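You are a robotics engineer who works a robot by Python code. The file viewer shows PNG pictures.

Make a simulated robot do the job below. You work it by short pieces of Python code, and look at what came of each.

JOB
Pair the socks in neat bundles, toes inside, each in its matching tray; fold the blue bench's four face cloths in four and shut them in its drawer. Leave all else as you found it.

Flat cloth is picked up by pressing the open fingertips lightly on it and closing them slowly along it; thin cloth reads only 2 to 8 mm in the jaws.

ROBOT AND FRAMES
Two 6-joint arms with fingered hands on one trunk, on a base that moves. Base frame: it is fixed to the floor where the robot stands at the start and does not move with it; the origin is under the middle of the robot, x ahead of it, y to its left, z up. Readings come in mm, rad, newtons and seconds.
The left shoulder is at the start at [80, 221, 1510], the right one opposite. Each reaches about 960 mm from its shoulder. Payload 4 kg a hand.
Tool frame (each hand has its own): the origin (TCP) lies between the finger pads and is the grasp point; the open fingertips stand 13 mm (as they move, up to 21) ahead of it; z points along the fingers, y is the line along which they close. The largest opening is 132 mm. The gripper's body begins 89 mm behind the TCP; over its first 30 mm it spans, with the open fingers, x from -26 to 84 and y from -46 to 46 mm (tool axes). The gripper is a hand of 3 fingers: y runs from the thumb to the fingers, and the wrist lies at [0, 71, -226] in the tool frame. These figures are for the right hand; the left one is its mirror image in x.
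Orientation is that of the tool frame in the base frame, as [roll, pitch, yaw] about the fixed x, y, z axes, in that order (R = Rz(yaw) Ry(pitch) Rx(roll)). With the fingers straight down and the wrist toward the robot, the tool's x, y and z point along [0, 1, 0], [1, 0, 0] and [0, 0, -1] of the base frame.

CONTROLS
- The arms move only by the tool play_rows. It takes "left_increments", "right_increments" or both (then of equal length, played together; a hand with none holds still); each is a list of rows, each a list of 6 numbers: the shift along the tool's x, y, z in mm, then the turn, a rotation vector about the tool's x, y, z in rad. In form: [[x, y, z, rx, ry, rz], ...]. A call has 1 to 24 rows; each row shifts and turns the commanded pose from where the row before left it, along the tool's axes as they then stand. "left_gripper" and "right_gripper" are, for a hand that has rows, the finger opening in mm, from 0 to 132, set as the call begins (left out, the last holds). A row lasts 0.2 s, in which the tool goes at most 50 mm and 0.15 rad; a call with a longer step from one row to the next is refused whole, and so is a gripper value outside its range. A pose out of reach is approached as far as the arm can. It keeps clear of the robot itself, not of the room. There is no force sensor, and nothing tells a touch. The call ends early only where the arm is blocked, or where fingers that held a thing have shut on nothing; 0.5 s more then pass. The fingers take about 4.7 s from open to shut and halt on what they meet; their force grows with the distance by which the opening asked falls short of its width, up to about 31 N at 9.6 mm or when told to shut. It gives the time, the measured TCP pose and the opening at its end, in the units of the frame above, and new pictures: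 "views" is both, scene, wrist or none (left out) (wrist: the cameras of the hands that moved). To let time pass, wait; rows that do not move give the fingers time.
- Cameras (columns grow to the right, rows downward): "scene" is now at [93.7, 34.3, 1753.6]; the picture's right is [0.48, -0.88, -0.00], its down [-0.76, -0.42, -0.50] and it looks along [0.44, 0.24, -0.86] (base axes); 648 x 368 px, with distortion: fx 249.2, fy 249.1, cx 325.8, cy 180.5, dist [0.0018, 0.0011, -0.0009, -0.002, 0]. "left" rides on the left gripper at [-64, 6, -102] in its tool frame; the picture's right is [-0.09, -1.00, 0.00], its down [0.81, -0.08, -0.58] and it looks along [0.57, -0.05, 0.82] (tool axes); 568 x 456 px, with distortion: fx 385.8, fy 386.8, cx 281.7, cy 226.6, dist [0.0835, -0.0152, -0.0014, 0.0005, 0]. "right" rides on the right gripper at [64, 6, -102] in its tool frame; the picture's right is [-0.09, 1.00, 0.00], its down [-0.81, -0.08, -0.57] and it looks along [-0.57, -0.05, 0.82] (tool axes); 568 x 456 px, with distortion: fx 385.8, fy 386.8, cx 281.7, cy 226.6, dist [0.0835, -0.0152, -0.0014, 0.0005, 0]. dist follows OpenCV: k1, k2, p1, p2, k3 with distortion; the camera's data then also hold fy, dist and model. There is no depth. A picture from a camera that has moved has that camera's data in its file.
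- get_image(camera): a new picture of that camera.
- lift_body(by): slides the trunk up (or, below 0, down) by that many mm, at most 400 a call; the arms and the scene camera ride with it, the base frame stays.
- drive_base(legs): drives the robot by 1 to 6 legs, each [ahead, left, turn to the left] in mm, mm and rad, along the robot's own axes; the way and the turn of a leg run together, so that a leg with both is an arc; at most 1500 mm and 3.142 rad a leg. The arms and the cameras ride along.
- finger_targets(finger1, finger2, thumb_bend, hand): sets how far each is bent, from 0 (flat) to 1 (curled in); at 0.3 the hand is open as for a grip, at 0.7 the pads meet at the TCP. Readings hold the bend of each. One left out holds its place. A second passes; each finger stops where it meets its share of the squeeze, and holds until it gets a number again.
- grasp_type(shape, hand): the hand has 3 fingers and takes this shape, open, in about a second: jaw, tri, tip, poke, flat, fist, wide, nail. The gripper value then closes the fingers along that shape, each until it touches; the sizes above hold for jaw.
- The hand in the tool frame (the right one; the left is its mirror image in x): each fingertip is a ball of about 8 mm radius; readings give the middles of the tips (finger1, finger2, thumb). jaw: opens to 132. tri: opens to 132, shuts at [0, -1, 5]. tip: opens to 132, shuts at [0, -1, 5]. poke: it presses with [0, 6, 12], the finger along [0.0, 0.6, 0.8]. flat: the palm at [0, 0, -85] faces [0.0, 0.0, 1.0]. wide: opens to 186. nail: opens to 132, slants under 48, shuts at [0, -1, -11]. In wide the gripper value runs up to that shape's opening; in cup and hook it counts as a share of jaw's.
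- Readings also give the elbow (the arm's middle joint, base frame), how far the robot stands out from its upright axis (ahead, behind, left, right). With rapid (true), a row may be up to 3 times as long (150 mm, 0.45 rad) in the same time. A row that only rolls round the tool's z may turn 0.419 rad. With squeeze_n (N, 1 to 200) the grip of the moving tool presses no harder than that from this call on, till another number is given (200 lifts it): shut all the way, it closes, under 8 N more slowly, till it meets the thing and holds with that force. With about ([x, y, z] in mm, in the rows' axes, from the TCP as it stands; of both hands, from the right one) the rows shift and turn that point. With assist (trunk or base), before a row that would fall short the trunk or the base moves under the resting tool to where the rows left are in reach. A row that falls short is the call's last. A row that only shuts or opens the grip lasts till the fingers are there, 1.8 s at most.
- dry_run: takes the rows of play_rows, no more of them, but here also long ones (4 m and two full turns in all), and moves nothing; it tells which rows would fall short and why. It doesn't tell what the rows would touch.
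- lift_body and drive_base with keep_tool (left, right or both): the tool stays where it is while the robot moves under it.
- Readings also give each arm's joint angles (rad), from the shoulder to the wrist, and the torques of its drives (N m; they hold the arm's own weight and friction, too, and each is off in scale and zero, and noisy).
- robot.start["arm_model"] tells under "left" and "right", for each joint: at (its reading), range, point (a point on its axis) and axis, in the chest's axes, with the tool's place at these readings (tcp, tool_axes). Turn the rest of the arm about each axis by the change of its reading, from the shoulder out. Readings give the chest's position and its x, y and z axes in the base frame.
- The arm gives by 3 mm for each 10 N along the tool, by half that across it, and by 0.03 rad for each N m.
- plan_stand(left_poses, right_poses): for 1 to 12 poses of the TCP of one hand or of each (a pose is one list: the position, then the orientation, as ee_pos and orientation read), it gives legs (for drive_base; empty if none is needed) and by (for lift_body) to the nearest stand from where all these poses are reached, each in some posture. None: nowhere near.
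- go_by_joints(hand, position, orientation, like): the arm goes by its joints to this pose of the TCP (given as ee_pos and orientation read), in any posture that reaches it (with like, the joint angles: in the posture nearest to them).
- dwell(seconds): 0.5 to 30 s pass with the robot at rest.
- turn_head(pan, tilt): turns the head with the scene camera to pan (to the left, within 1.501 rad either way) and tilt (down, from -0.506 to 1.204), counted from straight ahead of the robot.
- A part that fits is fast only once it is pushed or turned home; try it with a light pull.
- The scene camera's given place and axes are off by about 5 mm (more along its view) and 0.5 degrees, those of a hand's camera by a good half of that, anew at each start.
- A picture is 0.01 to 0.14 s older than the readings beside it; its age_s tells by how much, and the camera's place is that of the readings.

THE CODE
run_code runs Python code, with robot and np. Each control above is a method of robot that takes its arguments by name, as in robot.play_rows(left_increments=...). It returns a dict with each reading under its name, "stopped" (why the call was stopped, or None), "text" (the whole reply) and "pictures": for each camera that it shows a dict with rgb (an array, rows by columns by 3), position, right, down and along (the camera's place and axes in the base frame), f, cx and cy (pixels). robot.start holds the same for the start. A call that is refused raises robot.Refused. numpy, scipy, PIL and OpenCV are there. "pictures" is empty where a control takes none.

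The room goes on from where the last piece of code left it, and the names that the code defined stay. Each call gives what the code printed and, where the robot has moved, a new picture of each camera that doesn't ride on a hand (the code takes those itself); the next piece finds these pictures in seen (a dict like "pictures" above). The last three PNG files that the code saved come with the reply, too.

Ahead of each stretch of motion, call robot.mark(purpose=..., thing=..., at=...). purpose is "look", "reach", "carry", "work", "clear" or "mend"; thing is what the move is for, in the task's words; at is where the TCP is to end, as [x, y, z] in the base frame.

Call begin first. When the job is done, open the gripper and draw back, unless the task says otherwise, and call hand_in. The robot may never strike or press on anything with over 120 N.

Request:
begin()

```text
The code runs in /workdir/runs/start0.
time_s: 0.0
left_ee_pos: [357.1, 337.6, 787.1]
left_orientation: [-3.142, 0.002, 1.571]
left_opening: 131.9
left_shape: jaw
left_bend: [0.3, 0.3, 0.3]
left_fingertips: [[-12.0, 73.5, 5.5], [11.6, 74.7, 4.5], [0.0, -75.3, 4.2]]
left_joint angles: [0.325, 0.014, 0.0, 1.306, -0.225, -1.981, -0.344]
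left_joint torques: [0.57, 8.97, -1.17, 5.3, -0.07, -0.5, -0.07]
left_elbow: [121.0, 235.0, 1136.0]
right_ee_pos: [414.8, -20.8, 816.4]
right_orientation: [-3.14, 0.002, 1.571]
right_opening: 131.9
right_shape: jaw
right_bend: [0.3, 0.3, 0.3]
right_fingertips: [[11.9, 73.7, 5.3], [-11.8, 74.0, 4.8], [0.7, -74.7, 4.9]]
right_joint angles: [-0.459, 0.237, 0.0, 1.115, 0.314, -1.977, 0.49]
right_joint torques: [0.14, 11.8, -0.28, 6.86, 0.09, -0.49, 0.19]
right_elbow: [192.0, -165.0, 1154.0]
trunk travel left (down, up): [-762.0, 78.0]
robot x, y, heading: [0.4, 0.7, -0.002]
stands out: [550.0, 290.0, 390.0, 320.0]
chest position: [2.9, 1.1, 1509.8]
chest axes: [[1.0, 0.0, -0.0019], [0.0, 1.0, -0.0007], [0.0019, 0.0007, 1.0]]
head pan, tilt: [0.501, 1.042]
at 0 s; pictures: scene
```

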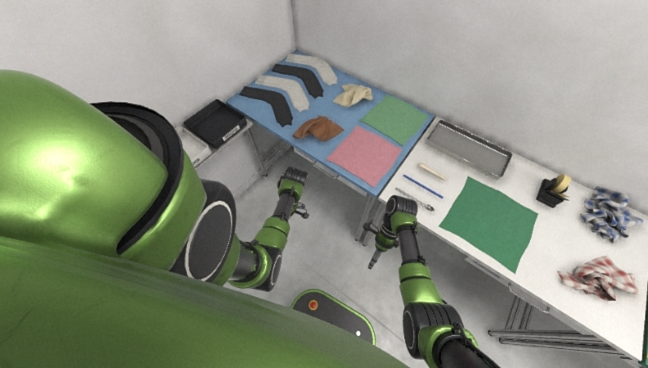

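```python
from PIL import Image
import json
print(robot.start.keys())
for k,v in robot.start.items():
    if k not in ('pictures','text'): print(k, v)
p=robot.start['pictures']['scene']
print({k:v for k,v in p.items() if k!='rgb'})
im=Image.fromarray(p['rgb']); im.resize((648*3,368*3),Image.LANCZOS).save('s0.png')
for c in ['left','right']:
    r=robot.get_image(camera=c)
    print(r.keys())
    q=r['pictures'][c]
    Image.fromarray(q['rgb']).save(c+'.png')
```

```text
dict_keys(['stopped', 'text', 'time_s', 'left_ee_pos', 'left_orientation', 'left_opening', 'left_shape', 'left_bend', 'left_fingertips', 'left_joint angles', 'left_joint torques', 'left_elbow', 'right_ee_pos', 'right_orientation', 'right_opening', 'right_shape', 'right_bend', 'right_fingertips', 'right_joint angles', 'right_joint torques', 'right_elbow', 'trunk travel left (down, up)', 'robot x, y, heading', 'stands out', 'chest position', 'chest axes', 'head pan, tilt', 'pictures', 'arm_model'])
stopped None
time_s 0.0
left_ee_pos [357.1, 337.6, 787.1]
left_orientation [-3.142, 0.002, 1.571]
left_opening 131.9
left_shape jaw
left_bend [0.3, 0.3, 0.3]
left_fingertips [[-12.0, 73.5, 5.5], [11.6, 74.7, 4.5], [0.0, -75.3, 4.2]]
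left_joint angles [0.325, 0.014, 0.0, 1.306, -0.225, -1.981, -0.344]
left_joint torques [0.57, 8.97, -1.17, 5.3, -0.07, -0.5, -0.07]
left_elbow [121.0, 235.0, 1136.0]
right_ee_pos [414.8, -20.8, 816.4]
right_orientation [-3.14, 0.002, 1.571]
right_opening 131.9
right_shape jaw
right_bend [0.3, 0.3, 0.3]
right_fingertips [[11.9, 73.7, 5.3], [-11.8, 74.0, 4.8], [0.7, -74.7, 4.9]]
right_joint angles [-0.459, 0.237, 0.0, 1.115, 0.314, -1.977, 0.49]
right_joint torques [0.14, 11.8, -0.28, 6.86, 0.09, -0.49, 0.19]
right_elbow [192.0, -165.0, 1154.0]
trunk travel left (down, up) [-762.0, 78.0]
robot x, y, heading [0.4, 0.7, -0.002]
stands out [550.0, 290.0, 390.0, 320.0]
chest position [2.9, 1.1, 1509.8]
chest axes [[1.0, 0.0, -0.0019], [0.0, 1.0, -0.0007], [0.0019, 0.0007, 1.0]]
head pan, tilt [0.501, 1.042]
arm_model {'left': {'at': [0.32428, 0.01396, 0.0, 1.30586, -0.22462, -1.9813, -0.34331], 'range': [[-1.8675, 1.8675], [-1.15192, 2.16421], [0.0, 0.0], [0.03491, 2.56563], [-2.86234, 2.86234], [-2.00713, 2.00713], [-3.00197, 3.00197]], 'point': [[76.9, 219.7, 104.1], [77.1, 219.8, 0.4], [78.8, 220.3, -112.0], [118.7, 233.8, -373.9], [210.4, 264.6, -437.6], [424.1, 336.4, -494.9], [379.2, 336.4, -548.7]], 'axis': [[-0.0019, -0.0007, 1.0], [0.3186, -0.9479, -0.0001], [0.0, 0.0, 0.0], [0.3186, -0.9479, -0.0001], [-0.9186, -0.3088, 0.2464], [0.2586, -0.9415, -0.2159], [0.6404, -0.0002, 0.768]], 'slides': [False, False, False, False, False, False, False], 'tcp': [354.0, 336.5, -720.8], 'tool_axes': [[-0.0001, 1.0, 0.0004], [1.0, 0.0001, 0.0031], [0.0031, 0.0004, -1.0]]}, 'right': {'at': [-0.45902, 0.23684, 0.0, 1.11474, 0.31486, -1.97763, 0.49079], 'range': [[-1.8675, 1.8675], [-1.15192, 2.16421], [0.0, 0.0], [0.03491, 2.56563], [-2.86234, 2.86234], [-2.00713, 2.00713], [-3.00197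, 3.00197]], 'point': [[76.9, -222.0, 103.7], [77.1, -221.9, 0.1], [101.0, -210.1, -109.2], [189.7, -166.3, -355.2], [278.2, -122.6, -415.9], [481.8, -22.0, -466.0], [437.0, -22.0, -519.7]], 'axis': [[0.0019, 0.0007, -1.0], [0.4431, -0.8965, 0.0002], [0.0, 0.0, 0.0], [0.4431, -0.8965, 0.0002], [0.8755, 0.4326, -0.2155], [0.3615, -0.882, -0.3022], [-0.641, 0.0003, -0.7675]], 'slides': [False, False, False, False, False, False, False], 'tcp': [411.6, -21.9, -691.8], 'tool_axes': [[0.0004, 1.0, 0.0001], [1.0, -0.0004, 0.0023], [0.0023, 0.0001, -1.0]]}}
{'position': array([  93.7,   34.3, 1753.6]), 'right': array([ 4.803e-01, -8.771e-01, -3.000e-04]), 'down': array([-0.7585, -0.4152, -0.5022]), 'along': array([ 0.4404,  0.2415, -0.8647]), 'f': 249.2, 'cx': 325.8, 'cy': 180.5, 'fy': 249.1, 'dist': array([ 0.0018,  0.0011, -0.0009, -0.002 ,  0.    ]), 'model': 'radial', 'age_s': 0.027}
dict_keys(['stopped', 'text', 'taken', 'pictures'])
dict_keys(['stopped', 'text', 'taken', 'pictures'])
at 0 s; pictures: s0.png, left.png, right.png
```

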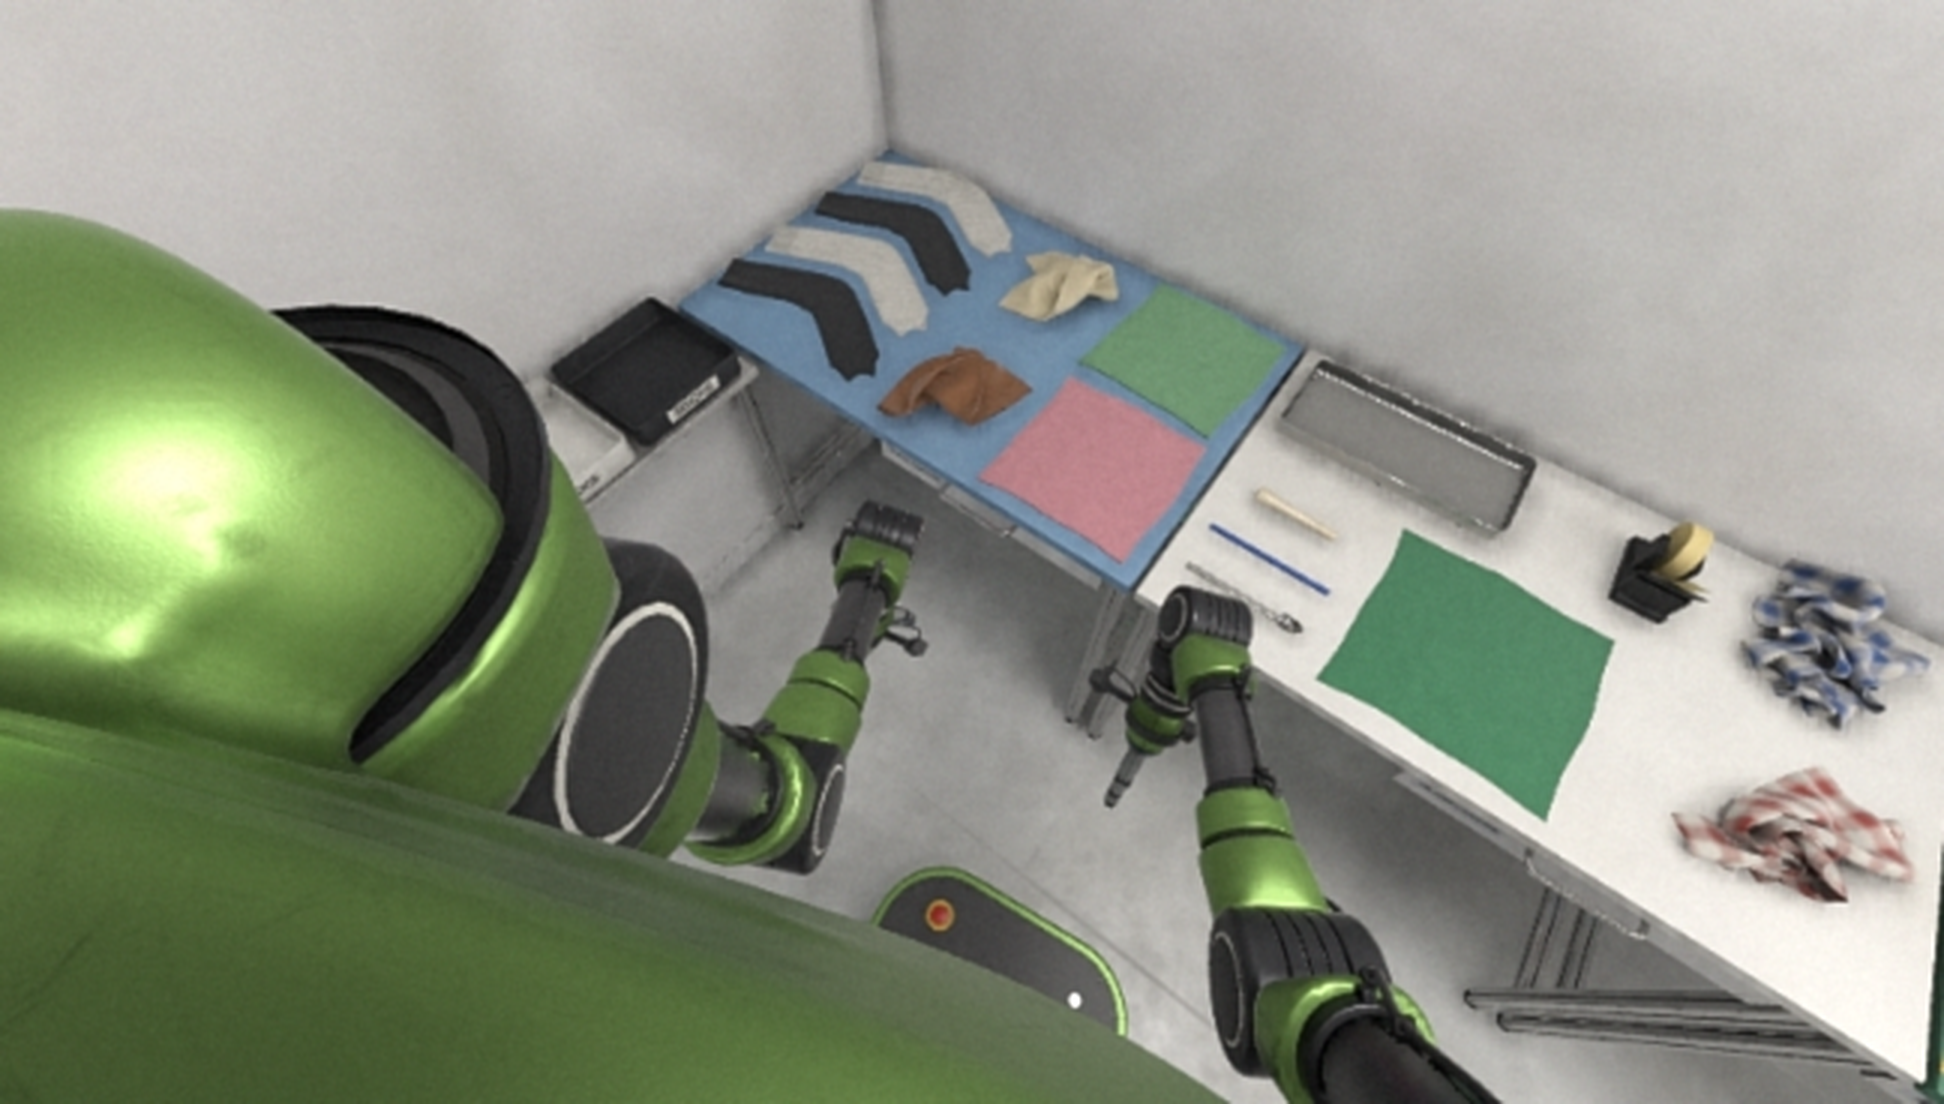

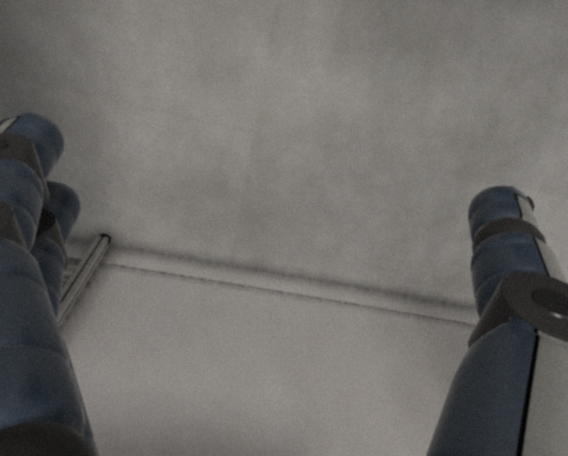

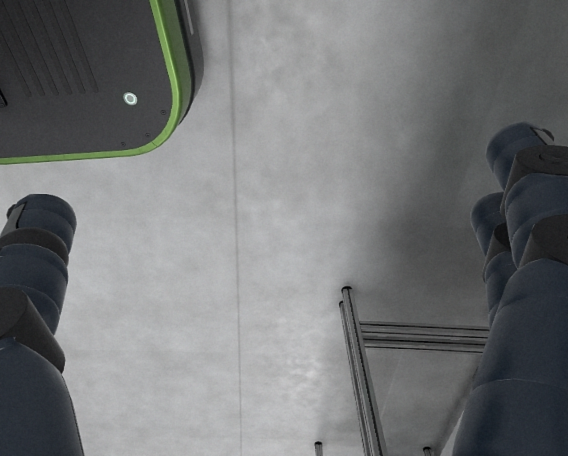

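```python
import cv2, numpy as np
from scipy.spatial.transform import Rotation as Rot
np.set_printoptions(precision=3,suppress=True,linewidth=150)
def Kd(p):
    K=np.array([[p['f'],0,p['cx']],[0,p.get('fy',p['f']),p['cy']],[0,0,1.]]); return K,np.array(p.get('dist',np.zeros(5)),float)
def ray(p,u,v):
    K,d=Kd(p); n=cv2.undistortPoints(np.array([[[u,v]]],float),K,d)[0,0]
    r=n[0]*np.array(p['right'])+n[1]*np.array(p['down'])+np.array(p['along']); return np.array(p['position'],float),r/np.linalg.norm(r)
def onz(p,u,v,z):
    o,r=ray(p,u,v); return o+r*(z-o[2])/r[2]
def onplane(p,u,v,ax,val):
    o,r=ray(p,u,v); return o+r*(val-o[ax])/r[ax]
def proj(p,P):
    P=np.atleast_2d(np.array(P,float))-np.array(p['position']); K,d=Kd(p)
    X=P@np.array(p['right']);Y=P@np.array(p['down']);Z=P@np.array(p['along'])
    Z=np.where(Z<1,1e-3,Z)
    x=X/Z;y=Y/Z;r2=x*x+y*y; r2c=np.minimum(r2,2.5)
    s=1+d[0]*r2c+d[1]*r2c*r2c
    xd=x*s+2*d[2]*x*y+d[3]*(r2c+2*x*x); yd=y*s+d[2]*(r2c+2*y*y)+2*d[3]*x*y
    out=np.stack([K[0,0]*xd+K[0,2],K[1,1]*yd+K[1,2]],1); out[r2>4]=-1000
    return out
def tri(obs):
    A=np.zeros((3,3));b=np.zeros(3)
    for p,u,v in obs:
        o,r=ray(p,u,v);M=np.eye(3)-np.outer(r,r);A+=M;b+=M@o
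    X=np.linalg.solve(A,b)
    return X,[np.round(proj(p,X)[0]-[u,v],1) for p,u,v in obs]
def topdown(p,z,x0,x1,y0,y1,s=1.0,grid=50,name=None,pts=None):
    # picture: up = +x, left = +y
    H=int((x1-x0)*s);W=int((y1-y0)*s)
    xs=x1-(np.arange(H)+.5)/s; ys=y1-(np.arange(W)+.5)/s
    X,Y=np.meshgrid(xs,ys,indexing='ij')
    uv=proj(p,np.stack([X.ravel(),Y.ravel(),np.full(X.size,z)],1)).astype(np.float32)
    im=cv2.remap(p['rgb'],uv[:,0].reshape(H,W),uv[:,1].reshape(H,W),cv2.INTER_CUBIC)
    if grid:
        ov=im.copy()
        for x in range(int(np.ceil(x0/grid))*grid,int(x1)+1,grid):
            r=int((x1-x)*s); cv2.line(ov,(0,r),(W,r),(255,255,0),1)
        for y in range(int(np.ceil(y0/grid))*grid,int(y1)+1,grid):
            c=int((y1-y)*s); cv2.line(ov,(c,0),(c,H),(255,255,0),1)
        im=cv2.addWeighted(ov,.25,im,.75,0)
        for x in range(int(np.ceil(x0/grid))*grid,int(x1)+1,grid):
            cv2.putText(im,str(x),(2,int((x1-x)*s)-2),0,.4,(255,0,0),1,cv2.LINE_AA)
        for y in range(int(np.ceil(y0/grid))*grid,int(y1)+1,grid):
            cv2.putText(im,str(y),(int((y1-y)*s)+2,12),0,.4,(255,0,0),1,cv2.LINE_AA)
    if pts is not None:
        for q in pts: cv2.circle(im,(int((y1-q[1])*s),int((x1-q[0])*s)),4,(255,0,255),1,cv2.LINE_AA)
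    if name: Image.fromarray(im).save(name)
    return im
def crop(p,u0,v0,u1,v1,s,name,gamma=1.0):
    a=p['rgb'][v0:v1,u0:u1]
    if gamma!=1: a=(255*(a/255.)**gamma).astype(np.uint8)
    im=cv2.resize(a,None,fx=s,fy=s,interpolation=cv2.INTER_CUBIC)
    st=10 if (u1-u0)<200 else (20 if (u1-u0)<400 else 50)
    for u in range(int(np.ceil(u0/st))*st,u1,st):
        c=int((u-u0+.5)*s); cv2.line(im,(c,0),(c,6),(255,0,0),1); cv2.putText(im,str(u),(c-10,18),0,.35,(255,0,0),1,cv2.LINE_AA)
    for v in range(int(np.ceil(v0/st))*st,v1,st):
        c=int((v-v0+.5)*s); cv2.line(im,(0,c),(6,c),(255,0,0),1); cv2.putText(im,str(v),(8,c+4),0,.35,(255,0,0),1,cv2.LINE_AA)
    Image.fromarray(im).save(name)
S0=robot.start['pictures']['scene']
for u,v in [(1070,722),(1093,738),(797,527)]:
    print(onz(S0,u/3-.33,v/3-.33,0))
for z in (700,750,800,850,900):
    print(z,[onz(S0,u/3-.33,v/3-.33,z)[:2] for u,v in [(1132,585),(1303,348),(890,152),(680,303)]])
crop(S0,150,30,450,260,5,'a.png')
```

```text
[657.732  94.741   0.   ]
[649.025  30.769   0.   ]
[791.062 983.802   0.   ]
700 [array([678.657,  78.401]), array([1308.858,  -11.666]), array([1455.654, 1014.51 ]), array([ 829.39 , 1115.716])]
750 [array([650.897,  76.308]), array([1251.191,   -9.484]), array([1391.02 ,  967.993]), array([ 794.477, 1064.396])]
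800 [array([623.137,  74.215]), array([1193.524,   -7.303]), array([1326.387,  921.476]), array([ 759.564, 1013.076])]
850 [array([595.377,  72.122]), array([1135.857,   -5.122]), array([1261.754,  874.958]), array([724.65 , 961.756])]
900 [array([567.618,  70.029]), array([1078.19,   -2.94]), array([1197.12 ,  828.441]), array([689.737, 910.436])]
at 0 s; pictures: a.png
```

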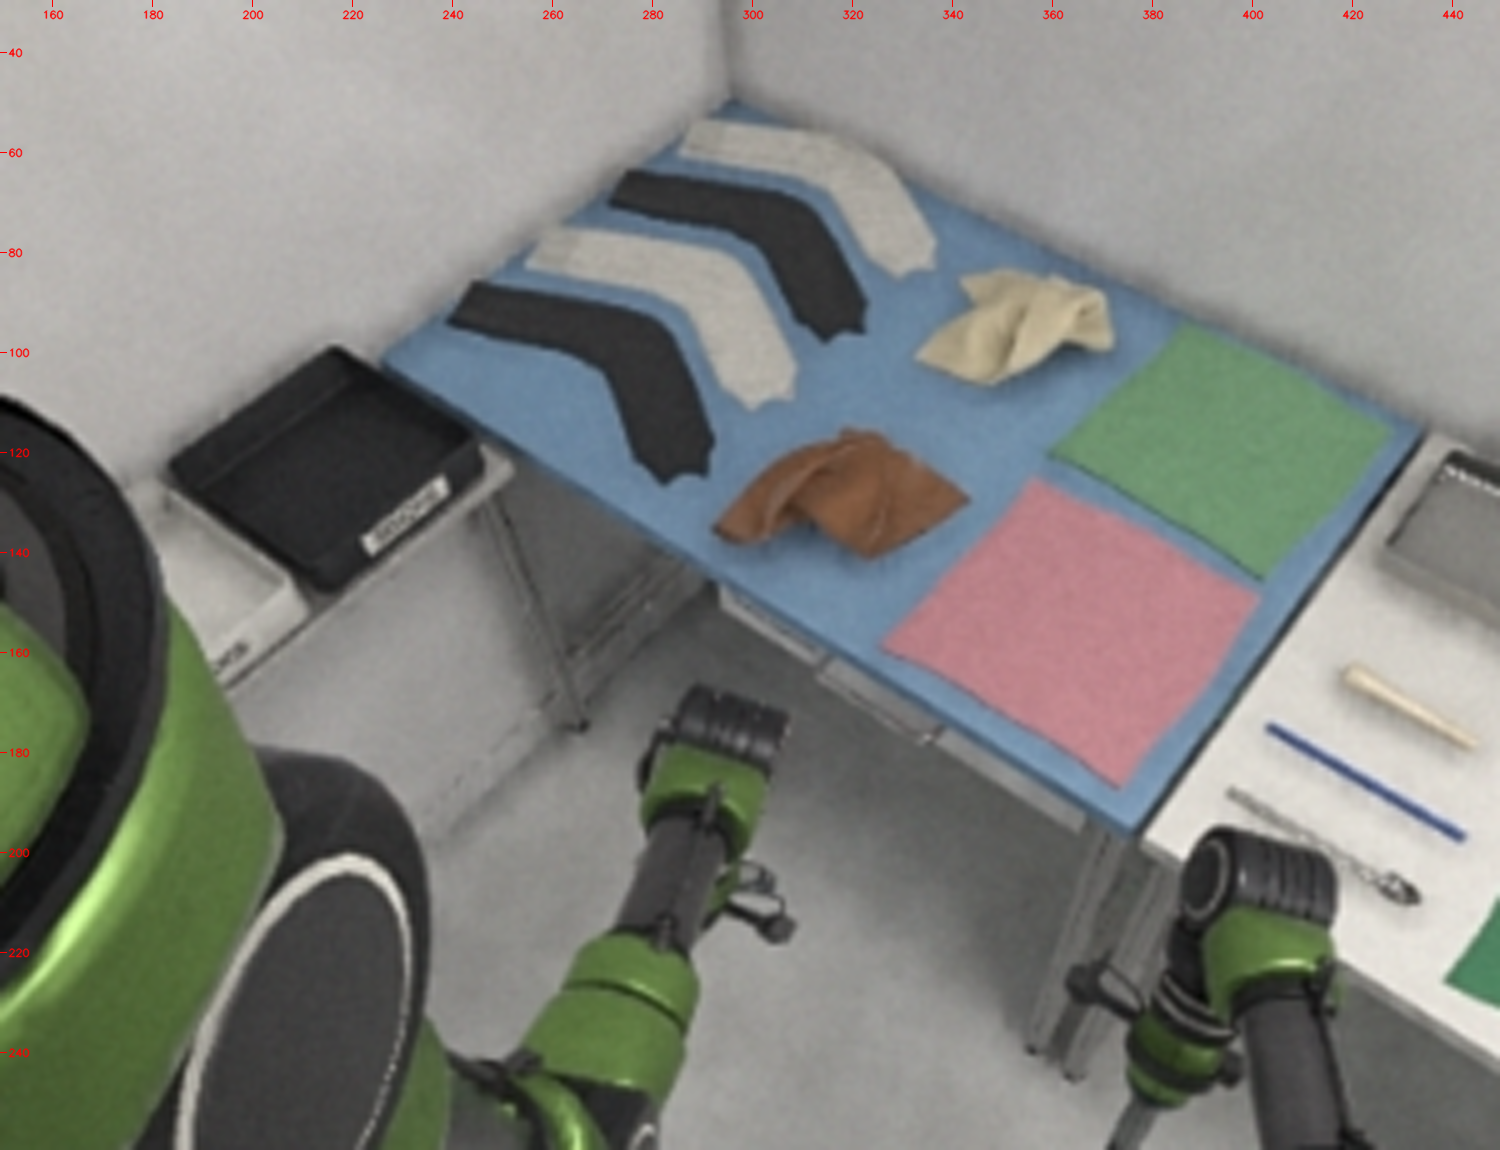

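```python
topdown(S0,800,200,1400,-200,1300,s=1.0,grid=100,name='a.png');
```

```text
at 0 s; pictures: a.png
```

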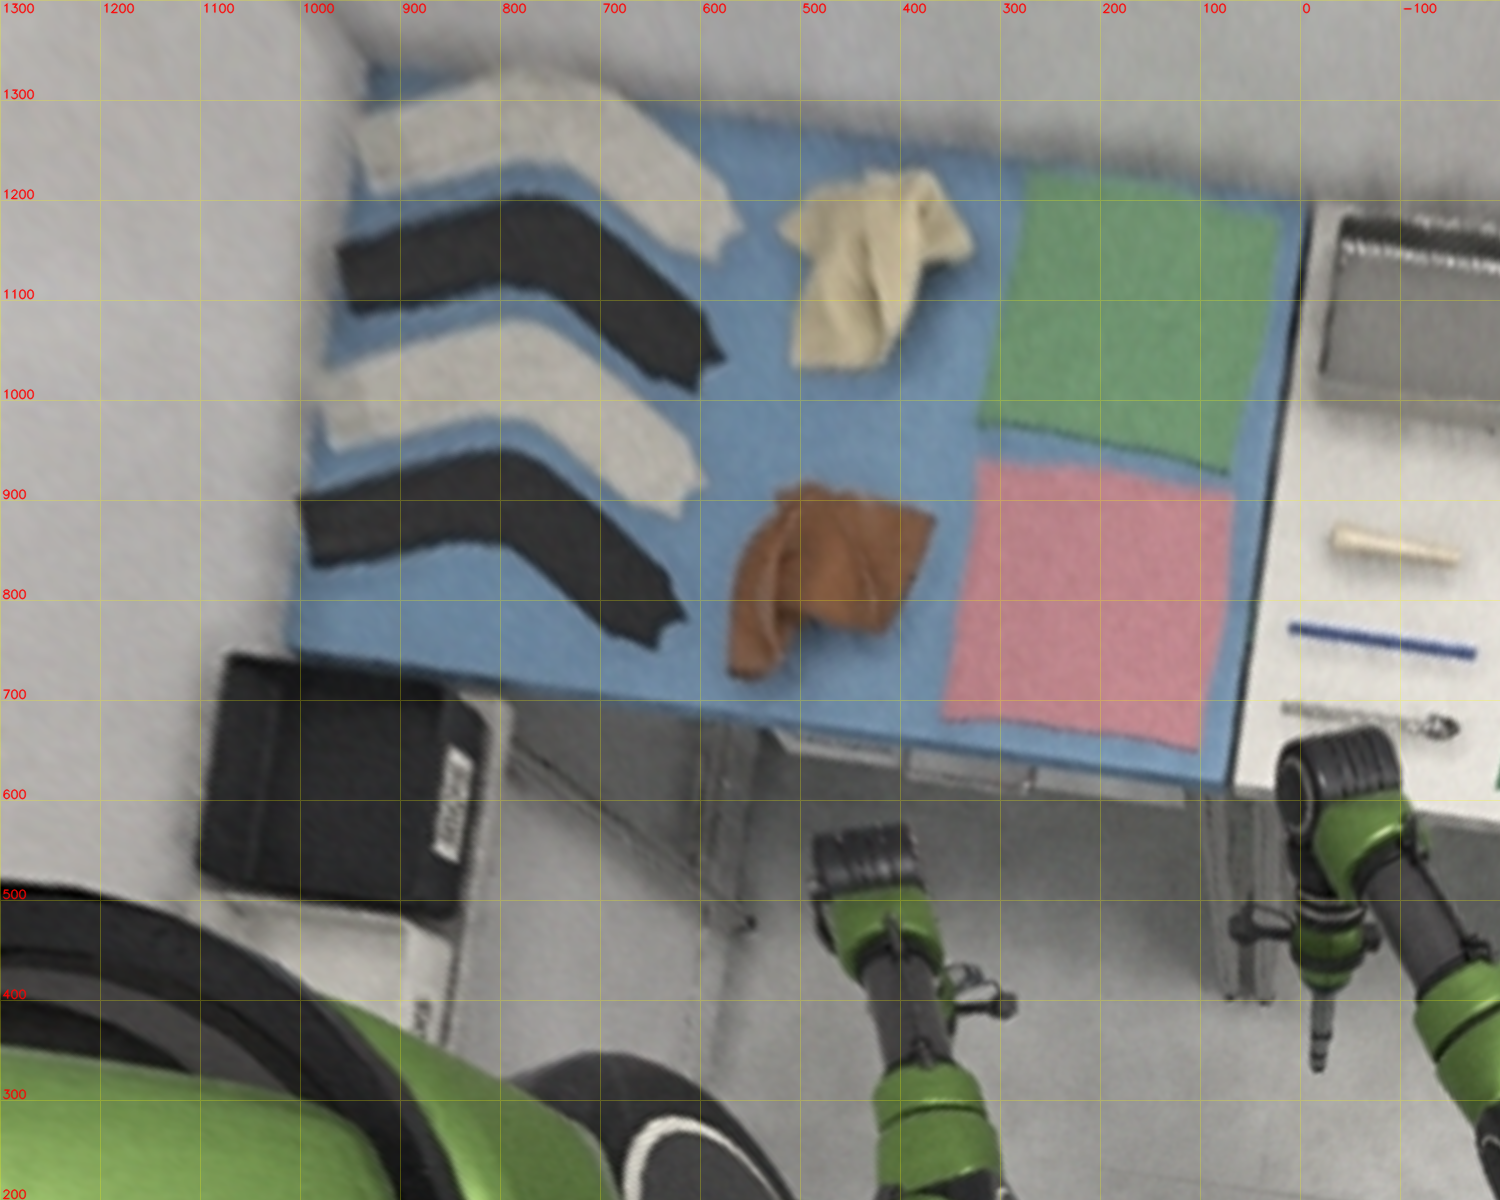

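```python
from scipy.optimize import least_squares
AM=robot.start['arm_model']
def rotm(ax,a):
    ax=np.array(ax,float); n=np.linalg.norm(ax)
    if n<1e-9: return np.eye(3)
    x,y,z=ax/n; c=np.cos(a); s=np.sin(a); C=1-c
    return np.array([[c+x*x*C,x*y*C-z*s,x*z*C+y*s],[y*x*C+z*s,c+y*y*C,y*z*C-x*s],[z*x*C-y*s,z*y*C+x*s,c+z*z*C]])
def fk(h,q,full=False):
    m=AM[h]; R=np.eye(3); t=np.zeros(3); pts=[]
    for i in range(7):
        p=np.array(m['point'][i]); pts.append(R@p+t)
        if i==2: continue
        Ri=rotm(m['axis'][i],q[i]-m['at'][i])
        t=R@(p-Ri@p)+t; R=R@Ri
    P=R@np.array(m['tcp'])+t; Rt=R@np.array(m['tool_axes']).T
    return (P,Rt,pts) if full else (P,Rt)
IDX=[0,1,3,4,5,6]
def ik(h,P,R,q0,bounded=True):
    rg=np.array(AM[h]['range'])[IDX]
    def f(x):
        q=np.zeros(7); q[IDX]=x; p,r=fk(h,q)
        return np.r_[p-P,200*Rot.from_matrix(r@R.T).as_rotvec()]
    x0=np.clip(np.array(q0)[IDX],rg[:,0]+1e-3,rg[:,1]-1e-3)
    s=least_squares(f,x0,bounds=(rg[:,0],rg[:,1]) if bounded else (-np.inf,np.inf),max_nfev=60)
    q=np.zeros(7); q[IDX]=s.x
    return q,np.linalg.norm(s.fun)
def Rz(a): return rotm([0,0,1],a)
def Ry(a): return rotm([0,1,0],a)
def Rx(a): return rotm([1,0,0],a)
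R0=np.array([[0,1,0],[1,0,0],[0,0,-1.]]).T
def ikall(h,P,R):
    sols=[]
    for a in (-2.5,-1.2,0,1.2,2.5):
      for b in (-1.2,1.2):
        for c in (-2,0,2):
            q,e=ik(h,P,R,[0,.6,0,1.0,a,b,c])
            if e<1 and not any(np.abs(q-s).max()<.02 for s in sols): sols.append(q)
    return sols
for h in ('left','right'):
    print(h,np.array(AM[h]['tool_axes']), fk(h,AM[h]['at']))
    sg=1 if h=='left' else -1
    for yaw in range(-180,180,30):
        R=Rz(np.radians(yaw))@R0
        print(yaw,[np.round(s,2) for s in ikall(h,np.array([600,sg*130,815-1400.]),R)])
```

```text
left [[-0.     1.     0.   ]
 [ 1.     0.     0.003]
 [ 0.003  0.    -1.   ]] (array([ 354. ,  336.5, -720.8]), array([[-0.   ,  1.   ,  0.003],
       [ 1.   ,  0.   ,  0.   ],
       [ 0.   ,  0.003, -1.   ]]))
-180 [array([-0.2 ,  0.21,  0.  ,  1.46, -0.15, -0.99, -2.91])]
-150 [array([-0.27,  0.26,  0.  ,  1.4 , -0.52, -1.18, -2.27]), array([-0.27,  0.26,  0.  ,  1.4 ,  2.63,  1.18,  0.87])]
-120 [array([-0.3 ,  0.36,  0.  ,  1.26, -0.68, -1.47, -1.77]), array([-0.3 ,  0.36,  0.  ,  1.26,  2.46,  1.47,  1.37])]
-90 [array([-0.3 ,  0.47,  0.  ,  1.08, -0.67, -1.75, -1.33]), array([-0.3 ,  0.47,  0.  ,  1.08,  2.47,  1.75,  1.81])]
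-60 [array([-0.26,  0.59,  0.  ,  0.88, -0.51, -1.96, -0.86]), array([-0.27,  0.59,  0.  ,  0.88,  2.63,  1.96,  2.28])]
-30 []
0 []
30 [array([-0.09,  0.63,  0.  ,  0.81,  0.42, -2.01,  0.69])]
60 [array([-0.05,  0.52,  0.  ,  1.01, -2.51,  1.83, -1.97]), array([-0.05,  0.52,  0.  ,  1.01,  0.63, -1.83,  1.17])]
90 [array([-0.04,  0.4 ,  0.  ,  1.2 , -2.44,  1.57, -1.53]), array([-0.04,  0.4 ,  0.  ,  1.2 ,  0.7 , -1.57,  1.62])]
120 [array([-0.06,  0.29,  0.  ,  1.36, -2.54,  1.27, -1.06]), array([-0.06,  0.29,  0.  ,  1.35,  0.6 , -1.27,  2.08])]
150 [array([-0.12,  0.22,  0.  ,  1.45, -2.84,  1.04, -0.47]), array([-0.12,  0.22,  0.  ,  1.45,  0.3 , -1.04,  2.67])]
right [[ 0.     1.     0.   ]
 [ 1.    -0.     0.002]
 [ 0.002  0.    -1.   ]] (array([ 411.6,  -21.9, -691.8]), array([[ 0.   ,  1.   ,  0.002],
       [ 1.   , -0.   ,  0.   ],
       [ 0.   ,  0.002, -1.   ]]))
-180 [array([-0.2 ,  0.21,  0.  ,  1.46, -0.15, -0.99, -2.9 ])]
-150 [array([-0.12,  0.22,  0.  ,  1.45, -2.85,  1.04, -0.47]), array([-0.12,  0.22,  0.  ,  1.45,  0.3 , -1.04,  2.67])]
-120 [array([-0.06,  0.29,  0.  ,  1.36, -2.55,  1.27, -1.05]), array([-0.06,  0.29,  0.  ,  1.36,  0.59, -1.27,  2.09])]
-90 [array([-0.04,  0.4 ,  0.  ,  1.2 , -2.44,  1.57, -1.52]), array([-0.04,  0.4 ,  0.  ,  1.2 ,  0.7 , -1.57,  1.62])]
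-60 [array([-0.05,  0.52,  0.  ,  1.01, -2.51,  1.83, -1.97]), array([-0.05,  0.52,  0.  ,  1.01,  0.63, -1.83,  1.17])]
-30 [array([-0.1 ,  0.63,  0.  ,  0.81,  0.42, -2.01,  0.69]), array([-0.1 ,  0.63,  0.  ,  0.81, -2.72,  2.01, -2.45])]
0 []
30 []
60 [array([-0.27,  0.59,  0.  ,  0.88, -0.51, -1.96, -0.86]), array([-0.27,  0.6 ,  0.  ,  0.88,  2.63,  1.96,  2.28])]
90 [array([-0.3 ,  0.48,  0.  ,  1.07, -0.67, -1.75, -1.33]), array([-0.3 ,  0.48,  0.  ,  1.07,  2.47,  1.75,  1.82])]
120 [array([-0.3 ,  0.36,  0.  ,  1.26, -0.68, -1.47, -1.77]), array([-0.3 ,  0.36,  0.  ,  1.26,  2.46,  1.47,  1.37])]
150 [array([-0.27,  0.26,  0.  ,  1.39, -0.52, -1.18, -2.27]), array([-0.27,  0.26,  0.  ,  1.39,  2.62,  1.18,  0.87])]
at 0 s; pictures: none, as the robot has not moved
```

```python
RC=robot.get_image(camera='right')['pictures']['right']; LC=robot.get_image(camera='left')['pictures']['left']
X,e=tri([(S0,1075/3-.33,1000/3-.33),(RC,130,99)]); print(X,e)
for uv in [(940,868),(1040,912),(1100,960),(1125,1020),(875,920)]: print(onz(S0,uv[0]/3-.33,uv[1]/3-.33,X[2]))
for uv in [(190,100),(150,152),(0,163),(165,0),(203,60)]: print('r',onz(RC,*uv,X[2]))
print('left cam floor',[onz(LC,*uv,0) for uv in [(105,238),(105,243),(470,305)]])
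crop(S0,170,85,270,185,10,'a.png')
```

```text
[ 144.326 -133.969  255.692] [array([1.2, 0.2]), array([-2.3, -3.6])]
[211.663 179.797 255.692]
[234.659 -15.229 255.692]
[ 217.296 -141.168  255.692]
[ 156.453 -214.686  255.692]
[ 81.623 238.531 255.692]
r [ 245.635 -149.238  255.692]
r [ 150.771 -235.525  255.692]
r [-123.486 -236.219  255.692]
r [243.96   -7.242 255.692]
r [281.144 -89.904 255.692]
left cam floor [array([797.204, 977.465,   0.   ]), array([800.085, 995.507,   0.   ]), array([-324.949, 1141.207,   -0.   ])]
at 0 s; pictures: a.png
```

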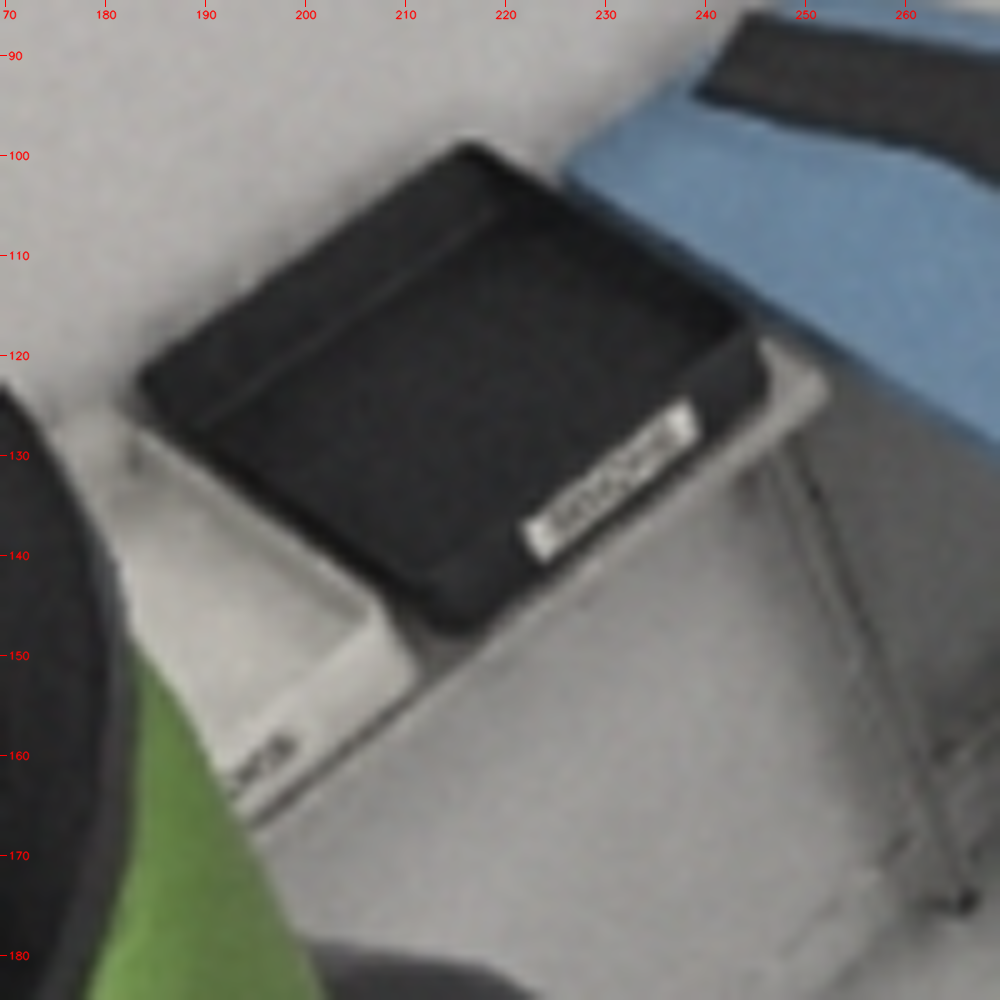

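```python
from scipy.spatial.transform import Slerp
from scipy.interpolate import CubicSpline, PchipInterpolator
# bench frame (origin front right corner, x into the bench, y to the left)
BF={'o':np.array([623.,74.,0.]),'a':-0.145}
def B2W(p): return BF['o']+Rz(BF['a'])@np.array(p,float)
def W2B(p): return Rz(-BF['a'])@(np.array(p,float)-BF['o'])
def RB(yaw,tilt=0,tdir=0):
    # tool orientation in the bench frame: tool y along azimuth yaw; the fingers lean by tilt toward azimuth tdir (deg)
    t=np.radians(tdir); ax=[np.sin(t),-np.cos(t),0]
    return rotm(ax,np.radians(tilt))@Rz(np.radians(yaw))@R0
ST={'r':robot.start}
CMD={}
def meas(h,r=None):
    r=r or ST['r']
    return np.array(r[h+'_ee_pos'],float),Rot.from_euler('xyz',r[h+'_orientation']).as_matrix()
def sync(hs=('left','right')):
    for h in hs: CMD[h]=meas(h)
sync()
def poseB(h,cmd=True):
    P,R=CMD[h] if cmd else meas(h)
    return W2B(P),Rz(-BF['a'])@R
def chest():
    r=ST['r']; return np.array(r['chest position'],float),np.array(r['chest axes'],float).T
def camB(p):
    q=dict(p); q['position']=W2B(p['position'])
    for k in ('right','down','along'): q[k]=Rz(-BF['a'])@np.array(p[k])
    return q
def status(hs=('left','right')):
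    r=ST['r']
    for h in hs:
        P,R=poseB(h,False); Pc,Rc=poseB(h)
        print(h,'B',np.round(P,1),'meas-cmd',np.round(P-Pc,1),'rot err',np.round(Rot.from_matrix(R@Rc.T).as_rotvec(),3),'open',r[h+'_opening'],'q',np.round(r[h+'_joint angles'],2))
    print('t',r['time_s'],'stopped',r['stopped'],'chestB',np.round(W2B(r['chest position'])),'head',round(r['robot x, y, heading'][2]-BF['a'],3))
def path(h,wps,v=45.,w=0.135,n=None,ease=True,start=None):
    # wps: list of (P,R) in bench frame; smooth path through them, sampled into rows
    P0,Rr0=start or poseB(h)
    Ps=[P0]+[np.array(p,float) for p,_ in wps]; Rs=[Rr0]
    for _,r in wps: Rs.append(Rs[-1] if r is None else r)
    d=[max(np.linalg.norm(Ps[i+1]-Ps[i])/v,Rot.from_matrix(Rs[i].T@Rs[i+1]).magnitude()/w,1e-3) for i in range(len(wps))]
    T=np.r_[0,np.cumsum(d)]
    fP=PchipInterpolator(T,np.array(Ps)); fR=Slerp(T,Rot.from_matrix(np.array(Rs)))
    def samp(n):
        if ease and n>=4:
            ws=np.ones(n); ws[0]=.5; ws[-1]=.4
            if n>=8: ws[1]=.85; ws[-2]=.75
        else: ws=np.ones(n)
        ts=np.minimum(np.cumsum(ws)/ws.sum()*T[-1],T[-1])
        return [(fP(t),fR(t).as_matrix()) for t in ts]
    if n: return samp(n)
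    n=max(1,int(np.ceil(T[-1]+(1.3 if ease and T[-1]>2.5 else 0)-1e-6)))
    while True:
        s=samp(n); r=np.array(torows(h,s,(P0,Rr0)))
        if np.linalg.norm(r[:,:3],axis=1).max()<49.5 and np.linalg.norm(r[:,3:],axis=1).max()<.148: return s
        n+=1
def torows(h,poses,start=None):
    P,R=start or poseB(h); rows=[]
    for p,r in poses:
        rows.append([float(x) for x in np.r_[R.T@(p-P),Rot.from_matrix(R.T@r).as_rotvec()]]); P,R=p,r
    return rows
def check(h,poses,chestB=None,q0=None,verbose=True):
    if chestB is None:
        c,Rc=chest(); c=W2B(c); Rc=Rz(-BF['a'])@Rc
    else: c=np.array(chestB[:3],float); Rc=Rz(np.radians(chestB[3]))
    q=np.array(ST['r'][h+'_joint angles'] if q0 is None else q0,float); rg=np.array(AM[h]['range'])[IDX]
    worst=0;mm=9;jump=0;qs=[];ez=1e9
    for p,r in poses:
        qn,e=ik(h,Rc.T@(p-c),Rc.T@r,q); worst=max(worst,e); jump=max(jump,np.abs(qn-q).max()); q=qn; qs.append(q)
        m=np.minimum(q[IDX]-rg[:,0],rg[:,1]-q[IDX]); 
        if m.min()<mm: mm=m.min(); jj=IDX[int(m.argmin())]
    if verbose: print(' check',h,'n',len(poses),'err %.1f margin %.2f (j%d) jump %.2f'%(worst,mm,jj,jump),'qend',np.round(q,2))
    return worst,mm,q
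PIC={}
def play(L=None,R=None,gl=None,gr=None,views='wrist',force=False,dry=False,**kw):
    S={h:s for h,s in (('left',L),('right',R)) if s is not None}
    n=max(len(s) for s in S.values())
    for h in S:
        S[h]=list(S[h])+[S[h][-1]]*(n-len(S[h]))
        w,m,_=check(h,S[h],verbose=dry)
        if w>3 and not force and not dry:
            check(h,S[h]); raise RuntimeError('model says unreachable')
    if dry: return
    for i in range(0,n,24):
        a={h+'_increments':torows(h,S[h][i:i+24]) for h in S}
        if i==0:
            if gl is not None: a['left_gripper']=gl
            if gr is not None: a['right_gripper']=gr
        if i+24>=n and views: a['views']=views
        r=robot.play_rows(**a,**kw); ST['r']=r
        for h in S:
            p,rr=S[h][i:i+24][-1]; CMD[h]=(B2W(p),Rz(BF['a'])@rr)
        for c,pp in r['pictures'].items(): PIC[c]=pp
        if r['stopped']:
            print('STOPPED',r['stopped'],r['text'][:600]); break
    status(tuple(S)); return r
def both(wl,wr,**kw):
    n=max(len(path('left',wl,**kw)),len(path('right',wr,**kw)))
    return path('left',wl,n=n,**kw),path('right',wr,n=n,**kw)
def mark(purpose,thing,atB): robot.mark(purpose=purpose,thing=thing,at=[float(round(x)) for x in B2W(atB)])
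def snap(c):
    PIC[c]=robot.get_image(camera=c)['pictures'][c]; return camB(PIC[c])
status()
for cz in (1200,1260,1320,1400):
  print('chest',cz)
  for h,p,y,q0 in [('left',(508,895,815),-71,[0,.6,0,1,-.7,-1.6,-1.4]),('right',(478,614,815),-118,[0,.6,0,1,.7,-1.6,1.6]),('left',(383,900,815),-71,[0,.6,0,1,-.7,-1.6,-1.4]),('left',(128,900,815),-71,[0,.6,0,1,-.7,-1.6,-1.4]),('right',(86,615,815),-118,[0,.6,0,1,.7,-1.6,1.6])]:
    check(h,[(np.array(p,float),RB(y))],chestB=(-240,480,cz,0),q0=q0)
```

```text
left B [-301.2  222.4  787.1] meas-cmd [0. 0. 0.] rot err [0. 0. 0.] open 131.9 q [ 0.32  0.01  0.    1.31 -0.22 -1.98 -0.34]
right B [-192.3 -123.9  816.4] meas-cmd [0. 0. 0.] rot err [0. 0. 0.] open 131.9 q [-0.46  0.24  0.    1.12  0.31 -1.98  0.49]
t 0.0 stopped None chestB [-603. -162. 1510.] head 0.143
chest 1200
 check left n 1 err 1.6 margin 0.18 (j3) jump 0.79 qend [ 0.18  1.25  0.    0.21 -0.69 -1.57 -1.38]
 check right n 1 err 0.0 margin 0.54 (j6) jump 0.86 qend [-0.45  0.97  0.    0.77  0.42 -1.18  2.46]
 check left n 1 err 0.0 margin 0.04 (j5) jump 0.40 qend [ 0.23  0.66  0.    1.36 -0.77 -1.97 -1.8 ]
 check left n 1 err 17.0 margin 0.00 (j5) jump 1.28 qend [ 0.4   0.03  0.    2.28 -0.81 -2.01 -2.14]
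 check right n 1 err 7.3 margin 0.00 (j6) jump 1.40 qend [-0.93  0.14  0.    2.19  0.11 -1.63  3.  ]
chest 1260
 check left n 1 err 11.9 margin 0.18 (j3) jump 0.79 qend [ 0.18  1.16  0.    0.21 -0.69 -1.47 -1.32]
 check right n 1 err 0.0 margin 0.53 (j3) jump 0.77 qend [-0.45  0.98  0.    0.57  0.47 -1.01  2.37]
 check left n 1 err 0.0 margin 0.14 (j5) jump 0.29 qend [ 0.23  0.61  0.    1.26 -0.73 -1.86 -1.69]
 check left n 1 err 0.0 margin 0.04 (j5) jump 1.16 qend [ 0.4  -0.01  0.    2.16 -0.77 -1.96 -2.01]
 check right n 1 err 3.5 margin 0.00 (j6) jump 1.40 qend [-0.93  0.05  0.    2.09  0.11 -1.45  3.  ]
chest 1320
 check left n 1 err 25.6 margin 0.18 (j3) jump 0.79 qend [ 0.19  1.08  0.    0.21 -0.7  -1.36 -1.25]
 check right n 1 err 6.8 margin 0.18 (j3) jump 0.85 qend [-0.45  1.07  0.    0.21  0.58 -0.75  2.19]
 check left n 1 err 0.0 margin 0.26 (j5) jump 0.23 qend [ 0.23  0.59  0.    1.12 -0.71 -1.74 -1.58]
 check left n 1 err 0.0 margin 0.18 (j5) jump 1.04 qend [ 0.4  -0.07  0.    2.04 -0.72 -1.83 -1.88]
 check right n 1 err 0.4 margin 0.00 (j6) jump 1.40 qend [-0.94 -0.01  0.    1.97  0.1  -1.27  3.  ]
chest 1400
 check left n 1 err 49.4 margin 0.18 (j3) jump 0.79 qend [ 0.19  0.97  0.    0.21 -0.72 -1.2  -1.15]
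 check right n 1 err 33.5 margin 0.18 (j3) jump 1.02 qend [-0.46  0.96  0.    0.21  0.7  -0.58  2.03]
 check left n 1 err 0.0 margin 0.46 (j5) jump 0.23 qend [ 0.23  0.62  0.    0.84 -0.69 -1.55 -1.42]
 check left n 1 err 0.0 margin 0.36 (j5) jump 0.84 qend [ 0.4  -0.11  0.    1.84 -0.7  -1.65 -1.73]
 check right n 1 err 0.0 margin 0.02 (j6) jump 1.38 qend [-0.94 -0.05  0.    1.77  0.11 -1.04  2.98]
at 0 s; pictures: none, as the robot has not moved
```

```python
def robB(p,yaw=None):
    x,y,a=ST['r']['robot x, y, heading']; return W2B(np.array([x,y,0])+Rz(a)@np.array(p,float))
hd=np.degrees(ST['r']['robot x, y, heading'][2]-BF['a'])
L,R=both([(robB((400,170,1030)),RB(-75+hd))],[(robB((400,-190,1030)),RB(-95+hd))])
play(L,R,dry=True)
print(robot.dry_run(left_increments=torows('left',L),right_increments=torows('right',R))['text'][:800])
mark('reach','socks',L[-1][0])
r=play(L,R,gl=60,gr=60)
print(r['left_fingertips'],r['right_fingertips'],r['stands out'])
Image.fromarray(np.hstack([PIC['left']['rgb'],PIC['right']['rgb']])).save('a.png')
```

```text
check left n 14 err 55.1 margin 0.00 (j5) jump 0.09 qend [-0.29 -0.16  0.    2.15 -0.68 -2.01 -1.39]
 check right n 14 err 10.5 margin 0.00 (j5) jump 0.12 qend [ 0.13 -0.12  0.    2.16  0.76 -1.95  1.86]
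left hand would fall short: row 2, 3, 4, 5, 6, 7, 8, 9, 10, 11, 12, 13 (row 2: joint 5 at its end (1 is at the shoulder); short by 16.0 mm and 0.07 rad; no clear posture reaches the last pose from here; it does with the base -141.0 mm ahead and -141.0 to the left; it does with the tool turned by [-0.262, -0.454, 0.0] rad about the base axes; with assist the robot looks for a place from which the rows are in reach)
right hand would fall short: row 2, 3, 4, 5, 7 (row 2: joint 5 at its end (1 is at the shoulder); short by 6.0 mm and 0.035 rad; another posture of the arm reaches the last pose; with assist the robot looks for a place from which the rows are in reach)
left fingertips at the last pose, as now bent (base frame): [[407.0, 94.0, 1025.0], [431.0, 101.0, 1025.0], [381.0, 241.0, 1026.0
 check left n 14 err 55.1 margin 0.00 (j5) jump 0.09 qend [-0.29 -0.16  0.    2.15 -0.68 -2.01 -1.39]
Traceback (most recent call last):
  File "code7", line 9, in <module>
    r=play(L,R,gl=60,gr=60)
  File "code6", line 81, in play
    check(h,S[h]); raise RuntimeError('model says unreachable')
                   ^^^^^^^^^^^^^^^^^^^^^^^^^^^^^^^^^^^^^^^^^^^^
RuntimeError: model says unreachable
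at 0 s; pictures: scene
```

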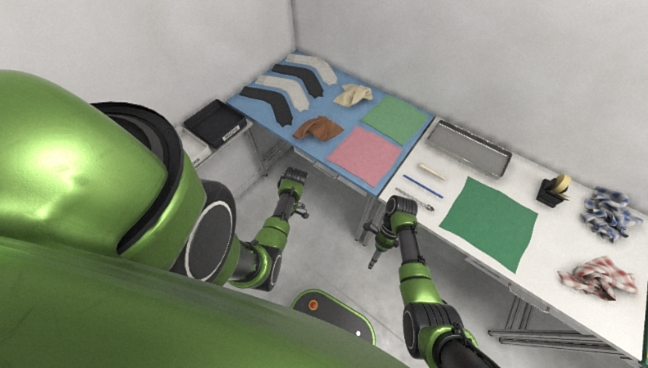

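```python
L,R=both([(robB((375,290,815)),RB(-45+hd)),(robB((400,210,950)),RB(-90+hd))],[(robB((410,-70,840)),RB(-45+hd)),(robB((400,-170,950)),RB(-95+hd))])
play(L,R,dry=True)
print(robot.dry_run(left_increments=torows('left',L),right_increments=torows('right',R))['text'][:800])
```

```text
check left n 14 err 0.0 margin 0.04 (j5) jump 0.11 qend [-0.25 -0.13  0.    1.93 -0.72 -1.91 -1.54]
 check right n 14 err 0.0 margin 0.04 (j5) jump 0.10 qend [ 0.06 -0.17  0.    1.98  0.71 -1.73  1.74]
every row is in reach
left fingertips at the last pose, as now bent (base frame): [[388.0, 135.0, 945.0], [412.0, 135.0, 945.0], [400.0, 284.0, 947.0]]
right fingertips at the last pose, as now bent (base frame): [[404.0, -246.0, 945.0], [380.0, -244.0, 945.0], [406.0, -96.0, 947.0]]
at 0 s; pictures: scene
```

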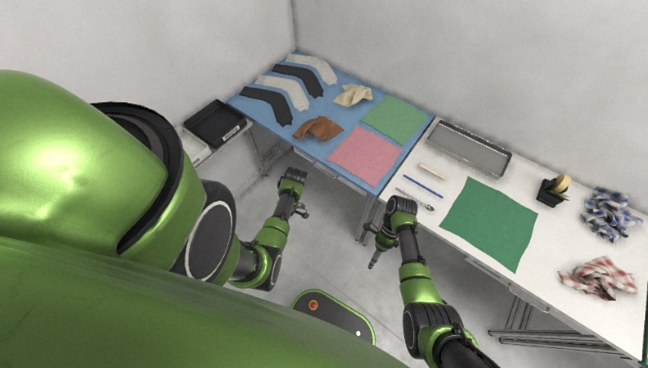

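```python
mark('reach','socks',L[-1][0])
r=play(L,R,gl=60,gr=60)
print(r['left_fingertips'],r['right_fingertips'],r['stands out'])
Image.fromarray(np.hstack([PIC['left']['rgb'],PIC['right']['rgb']])).save('a.png')
```

```text
left B [-239.4  101.3  950.3] meas-cmd [ 0.  -1.1  0.3] rot err [ 0.003  0.003 -0.002] open 59.2 q [-0.26 -0.13  0.    1.94 -0.73 -1.92 -1.54]
right B [-185.9 -274.9  949.9] meas-cmd [-0.6 -1.2 -0.1] rot err [ 0.004 -0.002  0.   ] open 59.8 q [ 0.07 -0.18  0.    1.98  0.71 -1.73  1.74]
t 3.9 stopped None chestB [-604. -163. 1510.] head 0.143
[[-12.3, 38.2, 5.5], [12.4, 38.6, 5.2], [0.1, -39.7, 3.8]] [[11.9, 37.1, 4.7], [-12.1, 37.5, 4.8], [0.1, -39.4, 3.5]] [490.0, 290.0, 310.0, 300.0]
at 4 s; pictures: scene, a.png
```

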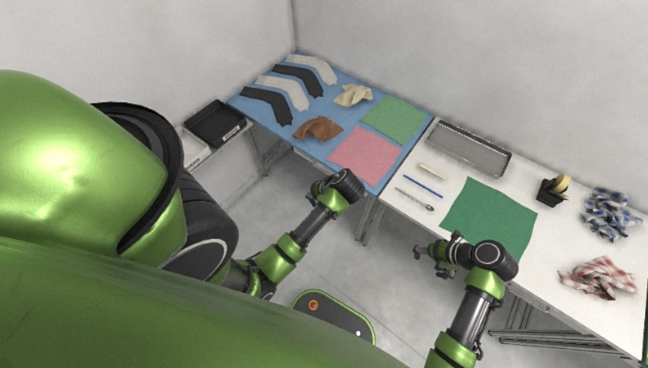

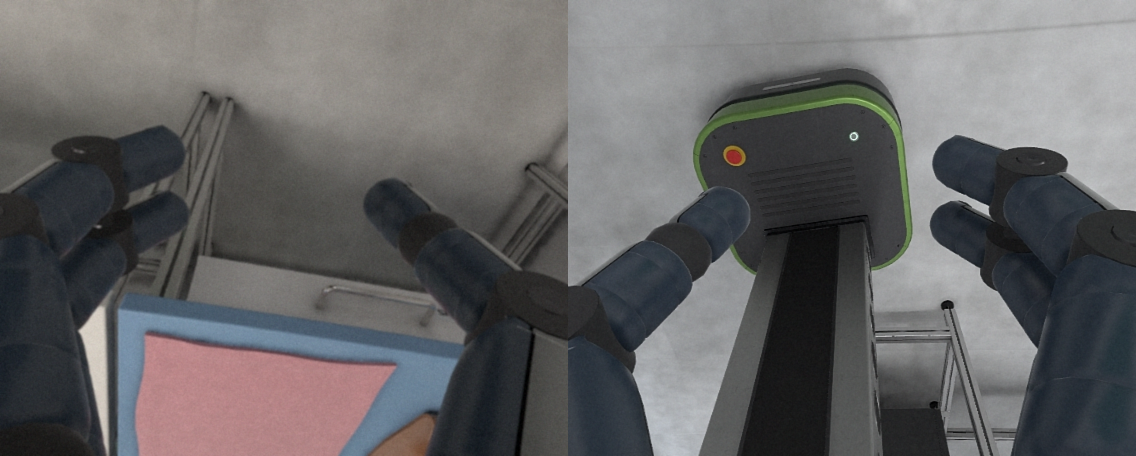

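```python
S1=seen['scene']; L1=PIC['left']; R1=PIC['right']
print([onz(R1,*uv,256) for uv in [(197,233),(294,217),(303,262)]])
crop(L1,90,230,480,456,4,'a.png',gamma=.8)
crop(S1,280,110,420,220,9,'b.png')
```

```text
[array([-68.788, 135.434, 256.   ]), array([ -64.655, -115.543,  256.   ]), array([-212.313, -115.768,  256.   ])]
at 4 s; pictures: a.png, b.png
```

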